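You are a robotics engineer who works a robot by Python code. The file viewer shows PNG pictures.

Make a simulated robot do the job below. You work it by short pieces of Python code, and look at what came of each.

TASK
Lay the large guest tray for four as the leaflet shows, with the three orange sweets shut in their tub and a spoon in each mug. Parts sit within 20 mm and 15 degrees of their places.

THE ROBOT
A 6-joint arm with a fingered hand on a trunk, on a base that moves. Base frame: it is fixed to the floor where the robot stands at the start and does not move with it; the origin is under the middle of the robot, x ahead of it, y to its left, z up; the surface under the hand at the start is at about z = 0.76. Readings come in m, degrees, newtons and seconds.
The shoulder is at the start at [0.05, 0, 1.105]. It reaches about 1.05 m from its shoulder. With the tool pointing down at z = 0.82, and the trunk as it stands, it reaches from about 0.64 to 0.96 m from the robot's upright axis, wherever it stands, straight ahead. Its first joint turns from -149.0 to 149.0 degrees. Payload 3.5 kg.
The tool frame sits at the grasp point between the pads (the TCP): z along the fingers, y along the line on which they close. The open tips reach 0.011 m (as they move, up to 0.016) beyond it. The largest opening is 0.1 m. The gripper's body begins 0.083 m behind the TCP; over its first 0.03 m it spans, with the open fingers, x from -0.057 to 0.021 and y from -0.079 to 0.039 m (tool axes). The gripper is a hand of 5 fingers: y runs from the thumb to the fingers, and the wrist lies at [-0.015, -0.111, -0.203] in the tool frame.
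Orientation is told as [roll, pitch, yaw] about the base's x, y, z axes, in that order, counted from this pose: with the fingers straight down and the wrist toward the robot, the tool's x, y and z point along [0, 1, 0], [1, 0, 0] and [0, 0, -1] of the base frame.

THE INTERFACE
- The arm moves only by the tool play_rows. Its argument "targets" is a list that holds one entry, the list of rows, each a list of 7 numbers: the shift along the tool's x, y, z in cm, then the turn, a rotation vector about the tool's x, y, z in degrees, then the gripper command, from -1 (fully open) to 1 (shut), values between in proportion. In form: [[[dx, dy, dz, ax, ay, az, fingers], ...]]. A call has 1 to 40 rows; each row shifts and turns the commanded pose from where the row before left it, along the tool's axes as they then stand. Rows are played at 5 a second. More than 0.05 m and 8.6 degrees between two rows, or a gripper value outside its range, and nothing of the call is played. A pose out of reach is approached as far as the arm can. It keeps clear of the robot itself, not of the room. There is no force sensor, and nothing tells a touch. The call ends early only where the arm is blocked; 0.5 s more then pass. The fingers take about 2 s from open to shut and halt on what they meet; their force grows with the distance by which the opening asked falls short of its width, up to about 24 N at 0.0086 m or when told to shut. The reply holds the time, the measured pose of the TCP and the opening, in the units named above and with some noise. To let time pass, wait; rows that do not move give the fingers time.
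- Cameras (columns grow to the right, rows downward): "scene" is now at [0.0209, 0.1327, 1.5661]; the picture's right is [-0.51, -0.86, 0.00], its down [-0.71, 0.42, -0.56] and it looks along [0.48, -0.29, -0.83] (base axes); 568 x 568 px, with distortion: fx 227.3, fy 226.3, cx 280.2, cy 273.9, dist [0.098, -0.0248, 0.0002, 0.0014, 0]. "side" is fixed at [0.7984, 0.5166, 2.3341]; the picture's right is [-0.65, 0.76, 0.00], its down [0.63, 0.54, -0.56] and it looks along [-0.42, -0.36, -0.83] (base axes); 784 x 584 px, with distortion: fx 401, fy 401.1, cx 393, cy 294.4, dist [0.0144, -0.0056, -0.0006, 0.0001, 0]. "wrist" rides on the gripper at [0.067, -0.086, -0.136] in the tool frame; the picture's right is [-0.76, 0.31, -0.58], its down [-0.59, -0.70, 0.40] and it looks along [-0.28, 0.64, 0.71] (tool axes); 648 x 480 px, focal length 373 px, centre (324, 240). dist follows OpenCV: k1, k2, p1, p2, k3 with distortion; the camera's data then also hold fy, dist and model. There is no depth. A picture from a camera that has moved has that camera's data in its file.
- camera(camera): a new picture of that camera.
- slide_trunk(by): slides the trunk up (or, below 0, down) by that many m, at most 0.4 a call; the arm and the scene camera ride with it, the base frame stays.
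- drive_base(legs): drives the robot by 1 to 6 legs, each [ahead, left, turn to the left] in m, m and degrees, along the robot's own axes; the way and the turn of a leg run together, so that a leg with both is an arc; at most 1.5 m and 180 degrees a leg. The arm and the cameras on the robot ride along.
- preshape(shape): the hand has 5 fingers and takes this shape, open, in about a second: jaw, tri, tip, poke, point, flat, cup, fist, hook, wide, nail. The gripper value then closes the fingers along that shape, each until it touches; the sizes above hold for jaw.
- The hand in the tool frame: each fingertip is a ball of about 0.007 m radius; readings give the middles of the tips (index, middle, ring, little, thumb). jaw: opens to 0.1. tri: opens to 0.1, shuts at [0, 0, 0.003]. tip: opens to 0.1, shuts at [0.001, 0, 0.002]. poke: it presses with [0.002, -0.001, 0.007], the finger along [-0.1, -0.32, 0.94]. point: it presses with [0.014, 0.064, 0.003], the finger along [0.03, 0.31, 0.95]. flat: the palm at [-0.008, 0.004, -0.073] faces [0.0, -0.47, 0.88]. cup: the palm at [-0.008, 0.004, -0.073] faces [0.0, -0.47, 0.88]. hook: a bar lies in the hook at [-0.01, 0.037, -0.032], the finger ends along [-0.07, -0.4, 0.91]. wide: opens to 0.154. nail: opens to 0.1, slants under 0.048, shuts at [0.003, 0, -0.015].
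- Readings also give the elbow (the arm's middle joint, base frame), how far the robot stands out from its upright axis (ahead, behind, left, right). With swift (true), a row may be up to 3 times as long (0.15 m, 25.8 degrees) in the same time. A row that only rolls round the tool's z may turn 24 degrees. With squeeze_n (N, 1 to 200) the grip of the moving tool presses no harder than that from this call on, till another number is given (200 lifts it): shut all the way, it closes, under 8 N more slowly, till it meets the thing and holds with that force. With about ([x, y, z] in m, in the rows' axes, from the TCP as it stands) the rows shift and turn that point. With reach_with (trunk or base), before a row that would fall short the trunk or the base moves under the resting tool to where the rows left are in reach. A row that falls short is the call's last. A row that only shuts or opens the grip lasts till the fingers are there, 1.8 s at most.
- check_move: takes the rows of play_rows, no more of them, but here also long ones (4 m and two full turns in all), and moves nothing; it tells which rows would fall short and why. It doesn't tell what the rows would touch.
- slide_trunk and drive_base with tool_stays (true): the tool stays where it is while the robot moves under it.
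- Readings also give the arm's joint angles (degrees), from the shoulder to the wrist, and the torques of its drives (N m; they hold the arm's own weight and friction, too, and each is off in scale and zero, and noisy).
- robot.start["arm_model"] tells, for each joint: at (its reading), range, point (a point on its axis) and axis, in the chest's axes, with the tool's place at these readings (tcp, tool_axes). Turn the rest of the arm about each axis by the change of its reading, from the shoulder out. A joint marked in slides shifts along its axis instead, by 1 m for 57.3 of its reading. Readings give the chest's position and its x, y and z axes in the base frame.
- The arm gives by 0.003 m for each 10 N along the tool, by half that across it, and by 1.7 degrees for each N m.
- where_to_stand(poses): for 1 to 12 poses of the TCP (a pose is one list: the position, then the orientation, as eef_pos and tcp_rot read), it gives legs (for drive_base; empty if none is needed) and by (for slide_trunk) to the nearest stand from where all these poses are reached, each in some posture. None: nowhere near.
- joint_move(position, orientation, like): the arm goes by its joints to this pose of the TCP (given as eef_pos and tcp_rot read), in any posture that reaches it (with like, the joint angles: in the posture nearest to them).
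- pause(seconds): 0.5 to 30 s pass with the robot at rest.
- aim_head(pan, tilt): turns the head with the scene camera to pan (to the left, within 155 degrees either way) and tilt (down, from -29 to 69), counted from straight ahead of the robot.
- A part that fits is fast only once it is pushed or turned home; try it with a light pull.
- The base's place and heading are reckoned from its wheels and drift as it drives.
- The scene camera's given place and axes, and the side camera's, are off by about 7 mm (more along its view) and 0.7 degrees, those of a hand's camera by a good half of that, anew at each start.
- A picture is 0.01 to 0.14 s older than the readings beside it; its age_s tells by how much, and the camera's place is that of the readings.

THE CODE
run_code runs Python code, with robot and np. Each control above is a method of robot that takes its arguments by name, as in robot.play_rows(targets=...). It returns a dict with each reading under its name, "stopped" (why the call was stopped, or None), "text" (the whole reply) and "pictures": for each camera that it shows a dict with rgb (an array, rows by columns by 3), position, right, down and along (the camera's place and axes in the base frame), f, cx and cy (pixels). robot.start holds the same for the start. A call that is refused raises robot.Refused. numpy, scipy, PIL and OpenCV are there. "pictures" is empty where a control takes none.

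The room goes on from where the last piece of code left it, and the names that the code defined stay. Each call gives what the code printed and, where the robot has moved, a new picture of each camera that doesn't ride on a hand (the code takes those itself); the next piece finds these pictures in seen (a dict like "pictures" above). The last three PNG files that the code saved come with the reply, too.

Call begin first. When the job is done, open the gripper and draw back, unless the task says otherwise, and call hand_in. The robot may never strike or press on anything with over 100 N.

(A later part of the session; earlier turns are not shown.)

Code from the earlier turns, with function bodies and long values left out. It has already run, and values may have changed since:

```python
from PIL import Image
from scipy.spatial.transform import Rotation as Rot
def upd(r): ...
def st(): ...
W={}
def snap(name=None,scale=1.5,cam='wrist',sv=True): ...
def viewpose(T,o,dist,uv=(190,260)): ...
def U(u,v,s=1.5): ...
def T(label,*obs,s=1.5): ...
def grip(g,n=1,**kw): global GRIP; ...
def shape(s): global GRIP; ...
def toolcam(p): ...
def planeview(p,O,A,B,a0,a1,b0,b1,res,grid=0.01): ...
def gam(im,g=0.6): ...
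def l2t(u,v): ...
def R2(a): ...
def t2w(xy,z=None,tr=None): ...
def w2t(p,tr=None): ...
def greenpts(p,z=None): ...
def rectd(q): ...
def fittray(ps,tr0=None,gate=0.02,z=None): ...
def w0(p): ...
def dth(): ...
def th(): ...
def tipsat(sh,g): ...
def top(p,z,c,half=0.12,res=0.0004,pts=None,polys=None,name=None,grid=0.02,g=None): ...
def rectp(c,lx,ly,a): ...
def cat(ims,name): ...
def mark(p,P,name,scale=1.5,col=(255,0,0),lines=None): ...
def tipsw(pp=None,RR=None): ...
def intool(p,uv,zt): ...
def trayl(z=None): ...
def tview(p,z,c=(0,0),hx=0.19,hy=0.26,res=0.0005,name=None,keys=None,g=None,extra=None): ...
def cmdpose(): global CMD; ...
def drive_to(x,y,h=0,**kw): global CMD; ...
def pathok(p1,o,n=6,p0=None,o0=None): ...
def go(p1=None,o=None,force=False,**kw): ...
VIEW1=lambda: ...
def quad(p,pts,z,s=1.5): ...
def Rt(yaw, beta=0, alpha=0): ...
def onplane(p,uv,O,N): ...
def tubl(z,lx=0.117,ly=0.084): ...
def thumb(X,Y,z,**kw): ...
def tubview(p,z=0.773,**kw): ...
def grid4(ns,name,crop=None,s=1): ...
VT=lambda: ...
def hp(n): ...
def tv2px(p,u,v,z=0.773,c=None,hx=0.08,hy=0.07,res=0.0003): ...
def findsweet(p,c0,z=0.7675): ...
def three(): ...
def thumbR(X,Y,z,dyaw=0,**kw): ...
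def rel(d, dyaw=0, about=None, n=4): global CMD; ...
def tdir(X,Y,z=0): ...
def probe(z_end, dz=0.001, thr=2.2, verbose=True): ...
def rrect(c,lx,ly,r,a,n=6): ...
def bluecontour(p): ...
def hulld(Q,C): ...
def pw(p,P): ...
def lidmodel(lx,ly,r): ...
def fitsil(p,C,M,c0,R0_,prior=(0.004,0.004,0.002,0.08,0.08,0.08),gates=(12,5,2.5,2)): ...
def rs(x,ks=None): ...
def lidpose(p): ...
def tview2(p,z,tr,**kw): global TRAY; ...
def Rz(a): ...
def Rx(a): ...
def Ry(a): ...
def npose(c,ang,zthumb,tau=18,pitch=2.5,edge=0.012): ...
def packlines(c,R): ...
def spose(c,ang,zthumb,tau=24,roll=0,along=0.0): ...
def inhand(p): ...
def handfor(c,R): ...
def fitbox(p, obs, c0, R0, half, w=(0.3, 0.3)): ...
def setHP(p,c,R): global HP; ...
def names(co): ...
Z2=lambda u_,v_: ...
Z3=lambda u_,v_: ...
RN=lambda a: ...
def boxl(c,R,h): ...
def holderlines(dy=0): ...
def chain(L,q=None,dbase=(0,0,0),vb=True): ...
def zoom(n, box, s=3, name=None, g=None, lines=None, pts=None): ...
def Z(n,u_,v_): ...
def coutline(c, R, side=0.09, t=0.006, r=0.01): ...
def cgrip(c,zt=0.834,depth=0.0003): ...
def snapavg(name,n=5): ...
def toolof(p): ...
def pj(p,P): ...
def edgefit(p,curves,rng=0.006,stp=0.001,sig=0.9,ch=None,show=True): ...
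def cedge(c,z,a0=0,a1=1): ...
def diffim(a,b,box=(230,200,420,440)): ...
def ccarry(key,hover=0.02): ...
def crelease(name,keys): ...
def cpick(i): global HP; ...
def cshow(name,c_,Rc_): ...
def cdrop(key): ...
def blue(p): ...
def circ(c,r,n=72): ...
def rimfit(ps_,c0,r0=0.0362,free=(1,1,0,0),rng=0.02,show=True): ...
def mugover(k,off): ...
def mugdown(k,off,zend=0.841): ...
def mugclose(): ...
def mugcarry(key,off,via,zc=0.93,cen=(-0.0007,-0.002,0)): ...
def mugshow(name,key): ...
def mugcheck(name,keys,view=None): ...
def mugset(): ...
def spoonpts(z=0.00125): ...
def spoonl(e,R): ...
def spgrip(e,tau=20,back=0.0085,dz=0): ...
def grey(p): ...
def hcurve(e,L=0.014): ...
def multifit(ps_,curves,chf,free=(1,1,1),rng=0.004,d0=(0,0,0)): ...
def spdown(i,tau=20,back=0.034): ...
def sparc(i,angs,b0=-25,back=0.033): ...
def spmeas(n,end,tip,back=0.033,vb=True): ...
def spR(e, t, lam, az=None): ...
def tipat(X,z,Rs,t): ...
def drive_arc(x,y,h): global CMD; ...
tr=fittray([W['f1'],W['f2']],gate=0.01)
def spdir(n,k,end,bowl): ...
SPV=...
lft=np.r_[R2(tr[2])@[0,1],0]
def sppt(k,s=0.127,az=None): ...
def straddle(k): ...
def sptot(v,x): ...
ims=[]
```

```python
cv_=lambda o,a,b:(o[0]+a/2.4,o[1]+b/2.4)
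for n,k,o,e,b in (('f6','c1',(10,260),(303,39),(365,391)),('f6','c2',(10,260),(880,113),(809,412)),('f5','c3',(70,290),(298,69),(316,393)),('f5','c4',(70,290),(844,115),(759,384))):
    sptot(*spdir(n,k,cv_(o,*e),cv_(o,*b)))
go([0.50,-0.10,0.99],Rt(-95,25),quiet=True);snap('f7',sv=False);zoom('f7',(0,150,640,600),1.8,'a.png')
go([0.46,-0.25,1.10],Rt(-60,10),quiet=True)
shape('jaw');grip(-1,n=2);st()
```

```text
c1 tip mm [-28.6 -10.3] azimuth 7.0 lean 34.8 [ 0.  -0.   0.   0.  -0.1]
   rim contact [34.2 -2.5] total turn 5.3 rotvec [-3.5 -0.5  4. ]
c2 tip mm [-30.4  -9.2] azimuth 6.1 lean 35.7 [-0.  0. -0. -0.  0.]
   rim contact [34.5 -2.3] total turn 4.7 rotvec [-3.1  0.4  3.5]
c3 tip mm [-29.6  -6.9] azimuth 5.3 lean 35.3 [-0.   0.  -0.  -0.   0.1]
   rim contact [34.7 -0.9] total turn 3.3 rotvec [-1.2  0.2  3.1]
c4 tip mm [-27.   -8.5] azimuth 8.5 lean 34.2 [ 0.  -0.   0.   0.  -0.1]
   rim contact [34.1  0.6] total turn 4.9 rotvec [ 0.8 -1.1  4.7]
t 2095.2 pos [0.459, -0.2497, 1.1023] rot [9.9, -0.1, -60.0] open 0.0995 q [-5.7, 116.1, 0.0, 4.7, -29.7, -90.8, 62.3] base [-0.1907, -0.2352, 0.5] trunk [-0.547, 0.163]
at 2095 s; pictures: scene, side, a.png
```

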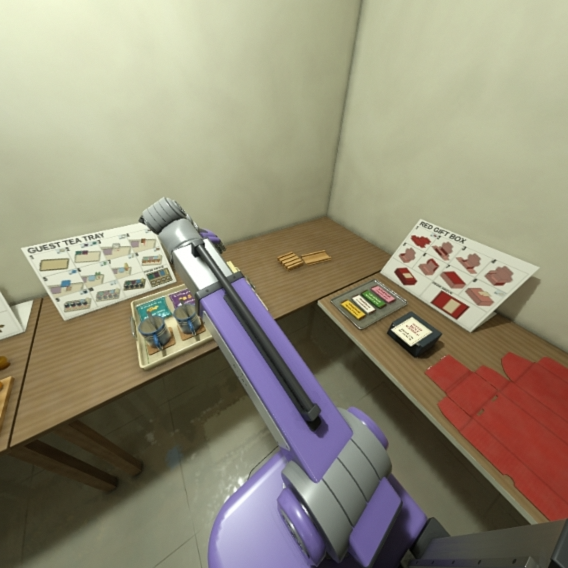

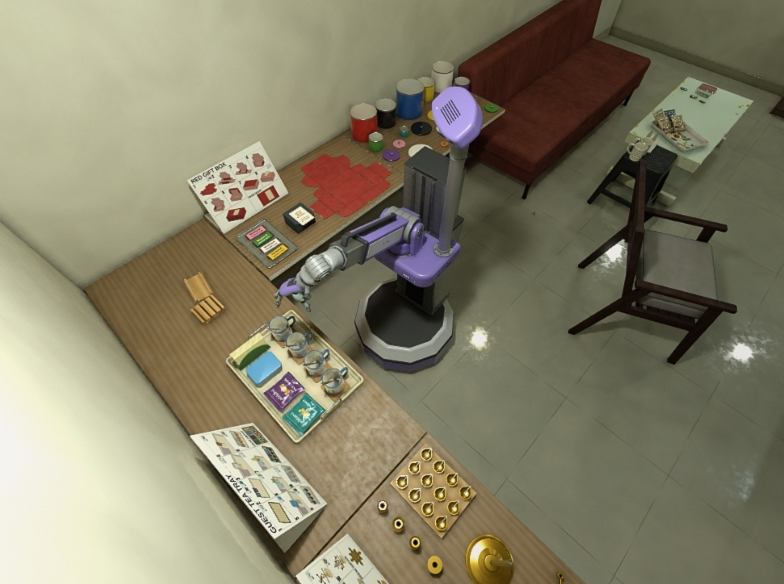

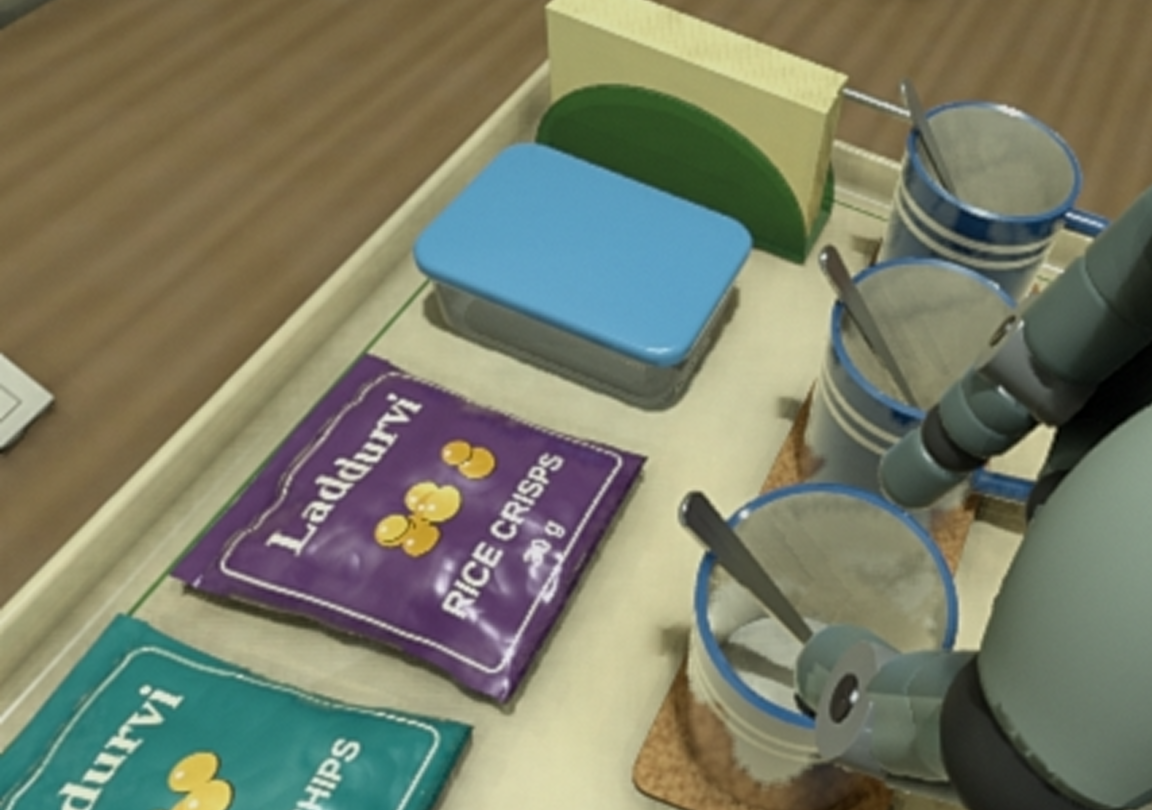

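```python
go([0.38,-0.25,1.12],Rt(-60,10),quiet=True)
drive_arc(-0.27,-0.235,0.5)
upd(robot.pause(seconds=3));snap('f8');st()
```

```text
None
t 2098.7 pos [0.2998, -0.2506, 1.1205] rot [10.0, 0.0, -59.9] open 0.0995 q [-6.7, 122.0, 0.0, 1.3, -30.3, -96.4, 60.1] base [-0.2745, -0.2342, 0.5] trunk [-0.547, 0.163]
t 2101.7 pos [0.2999, -0.2506, 1.1205] rot [10.0, 0.0, -59.9] open 0.0995 q [-6.7, 122.0, 0.0, 1.3, -30.3, -96.4, 60.1] base [-0.2744, -0.2342, 0.5] trunk [-0.547, 0.163]
at 2102 s; pictures: scene, side, f8.png
```

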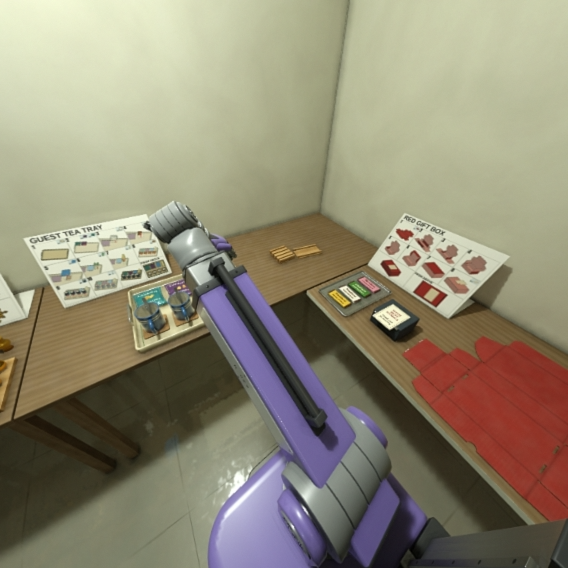

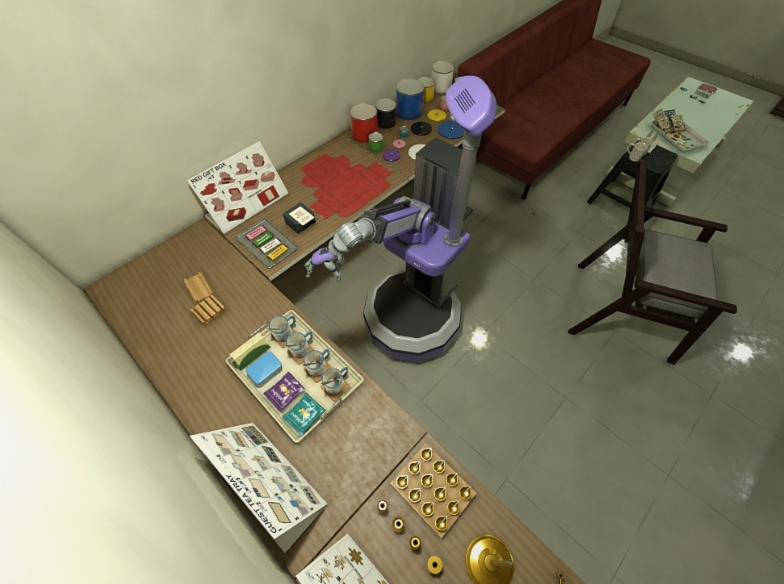

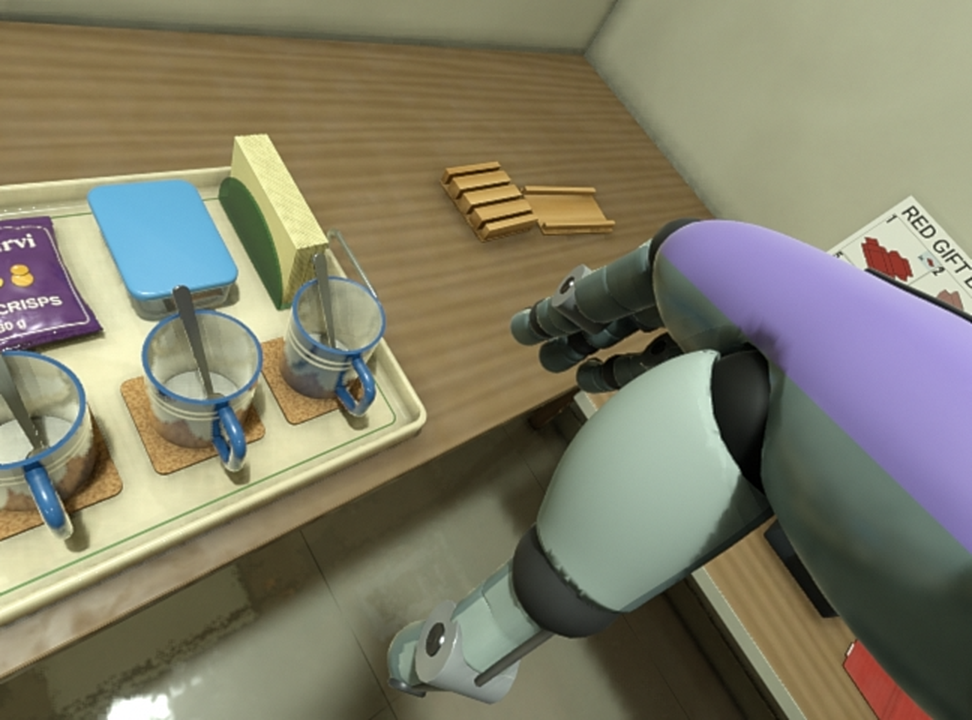

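Request:
hand_in()

```text
Handed in.
```

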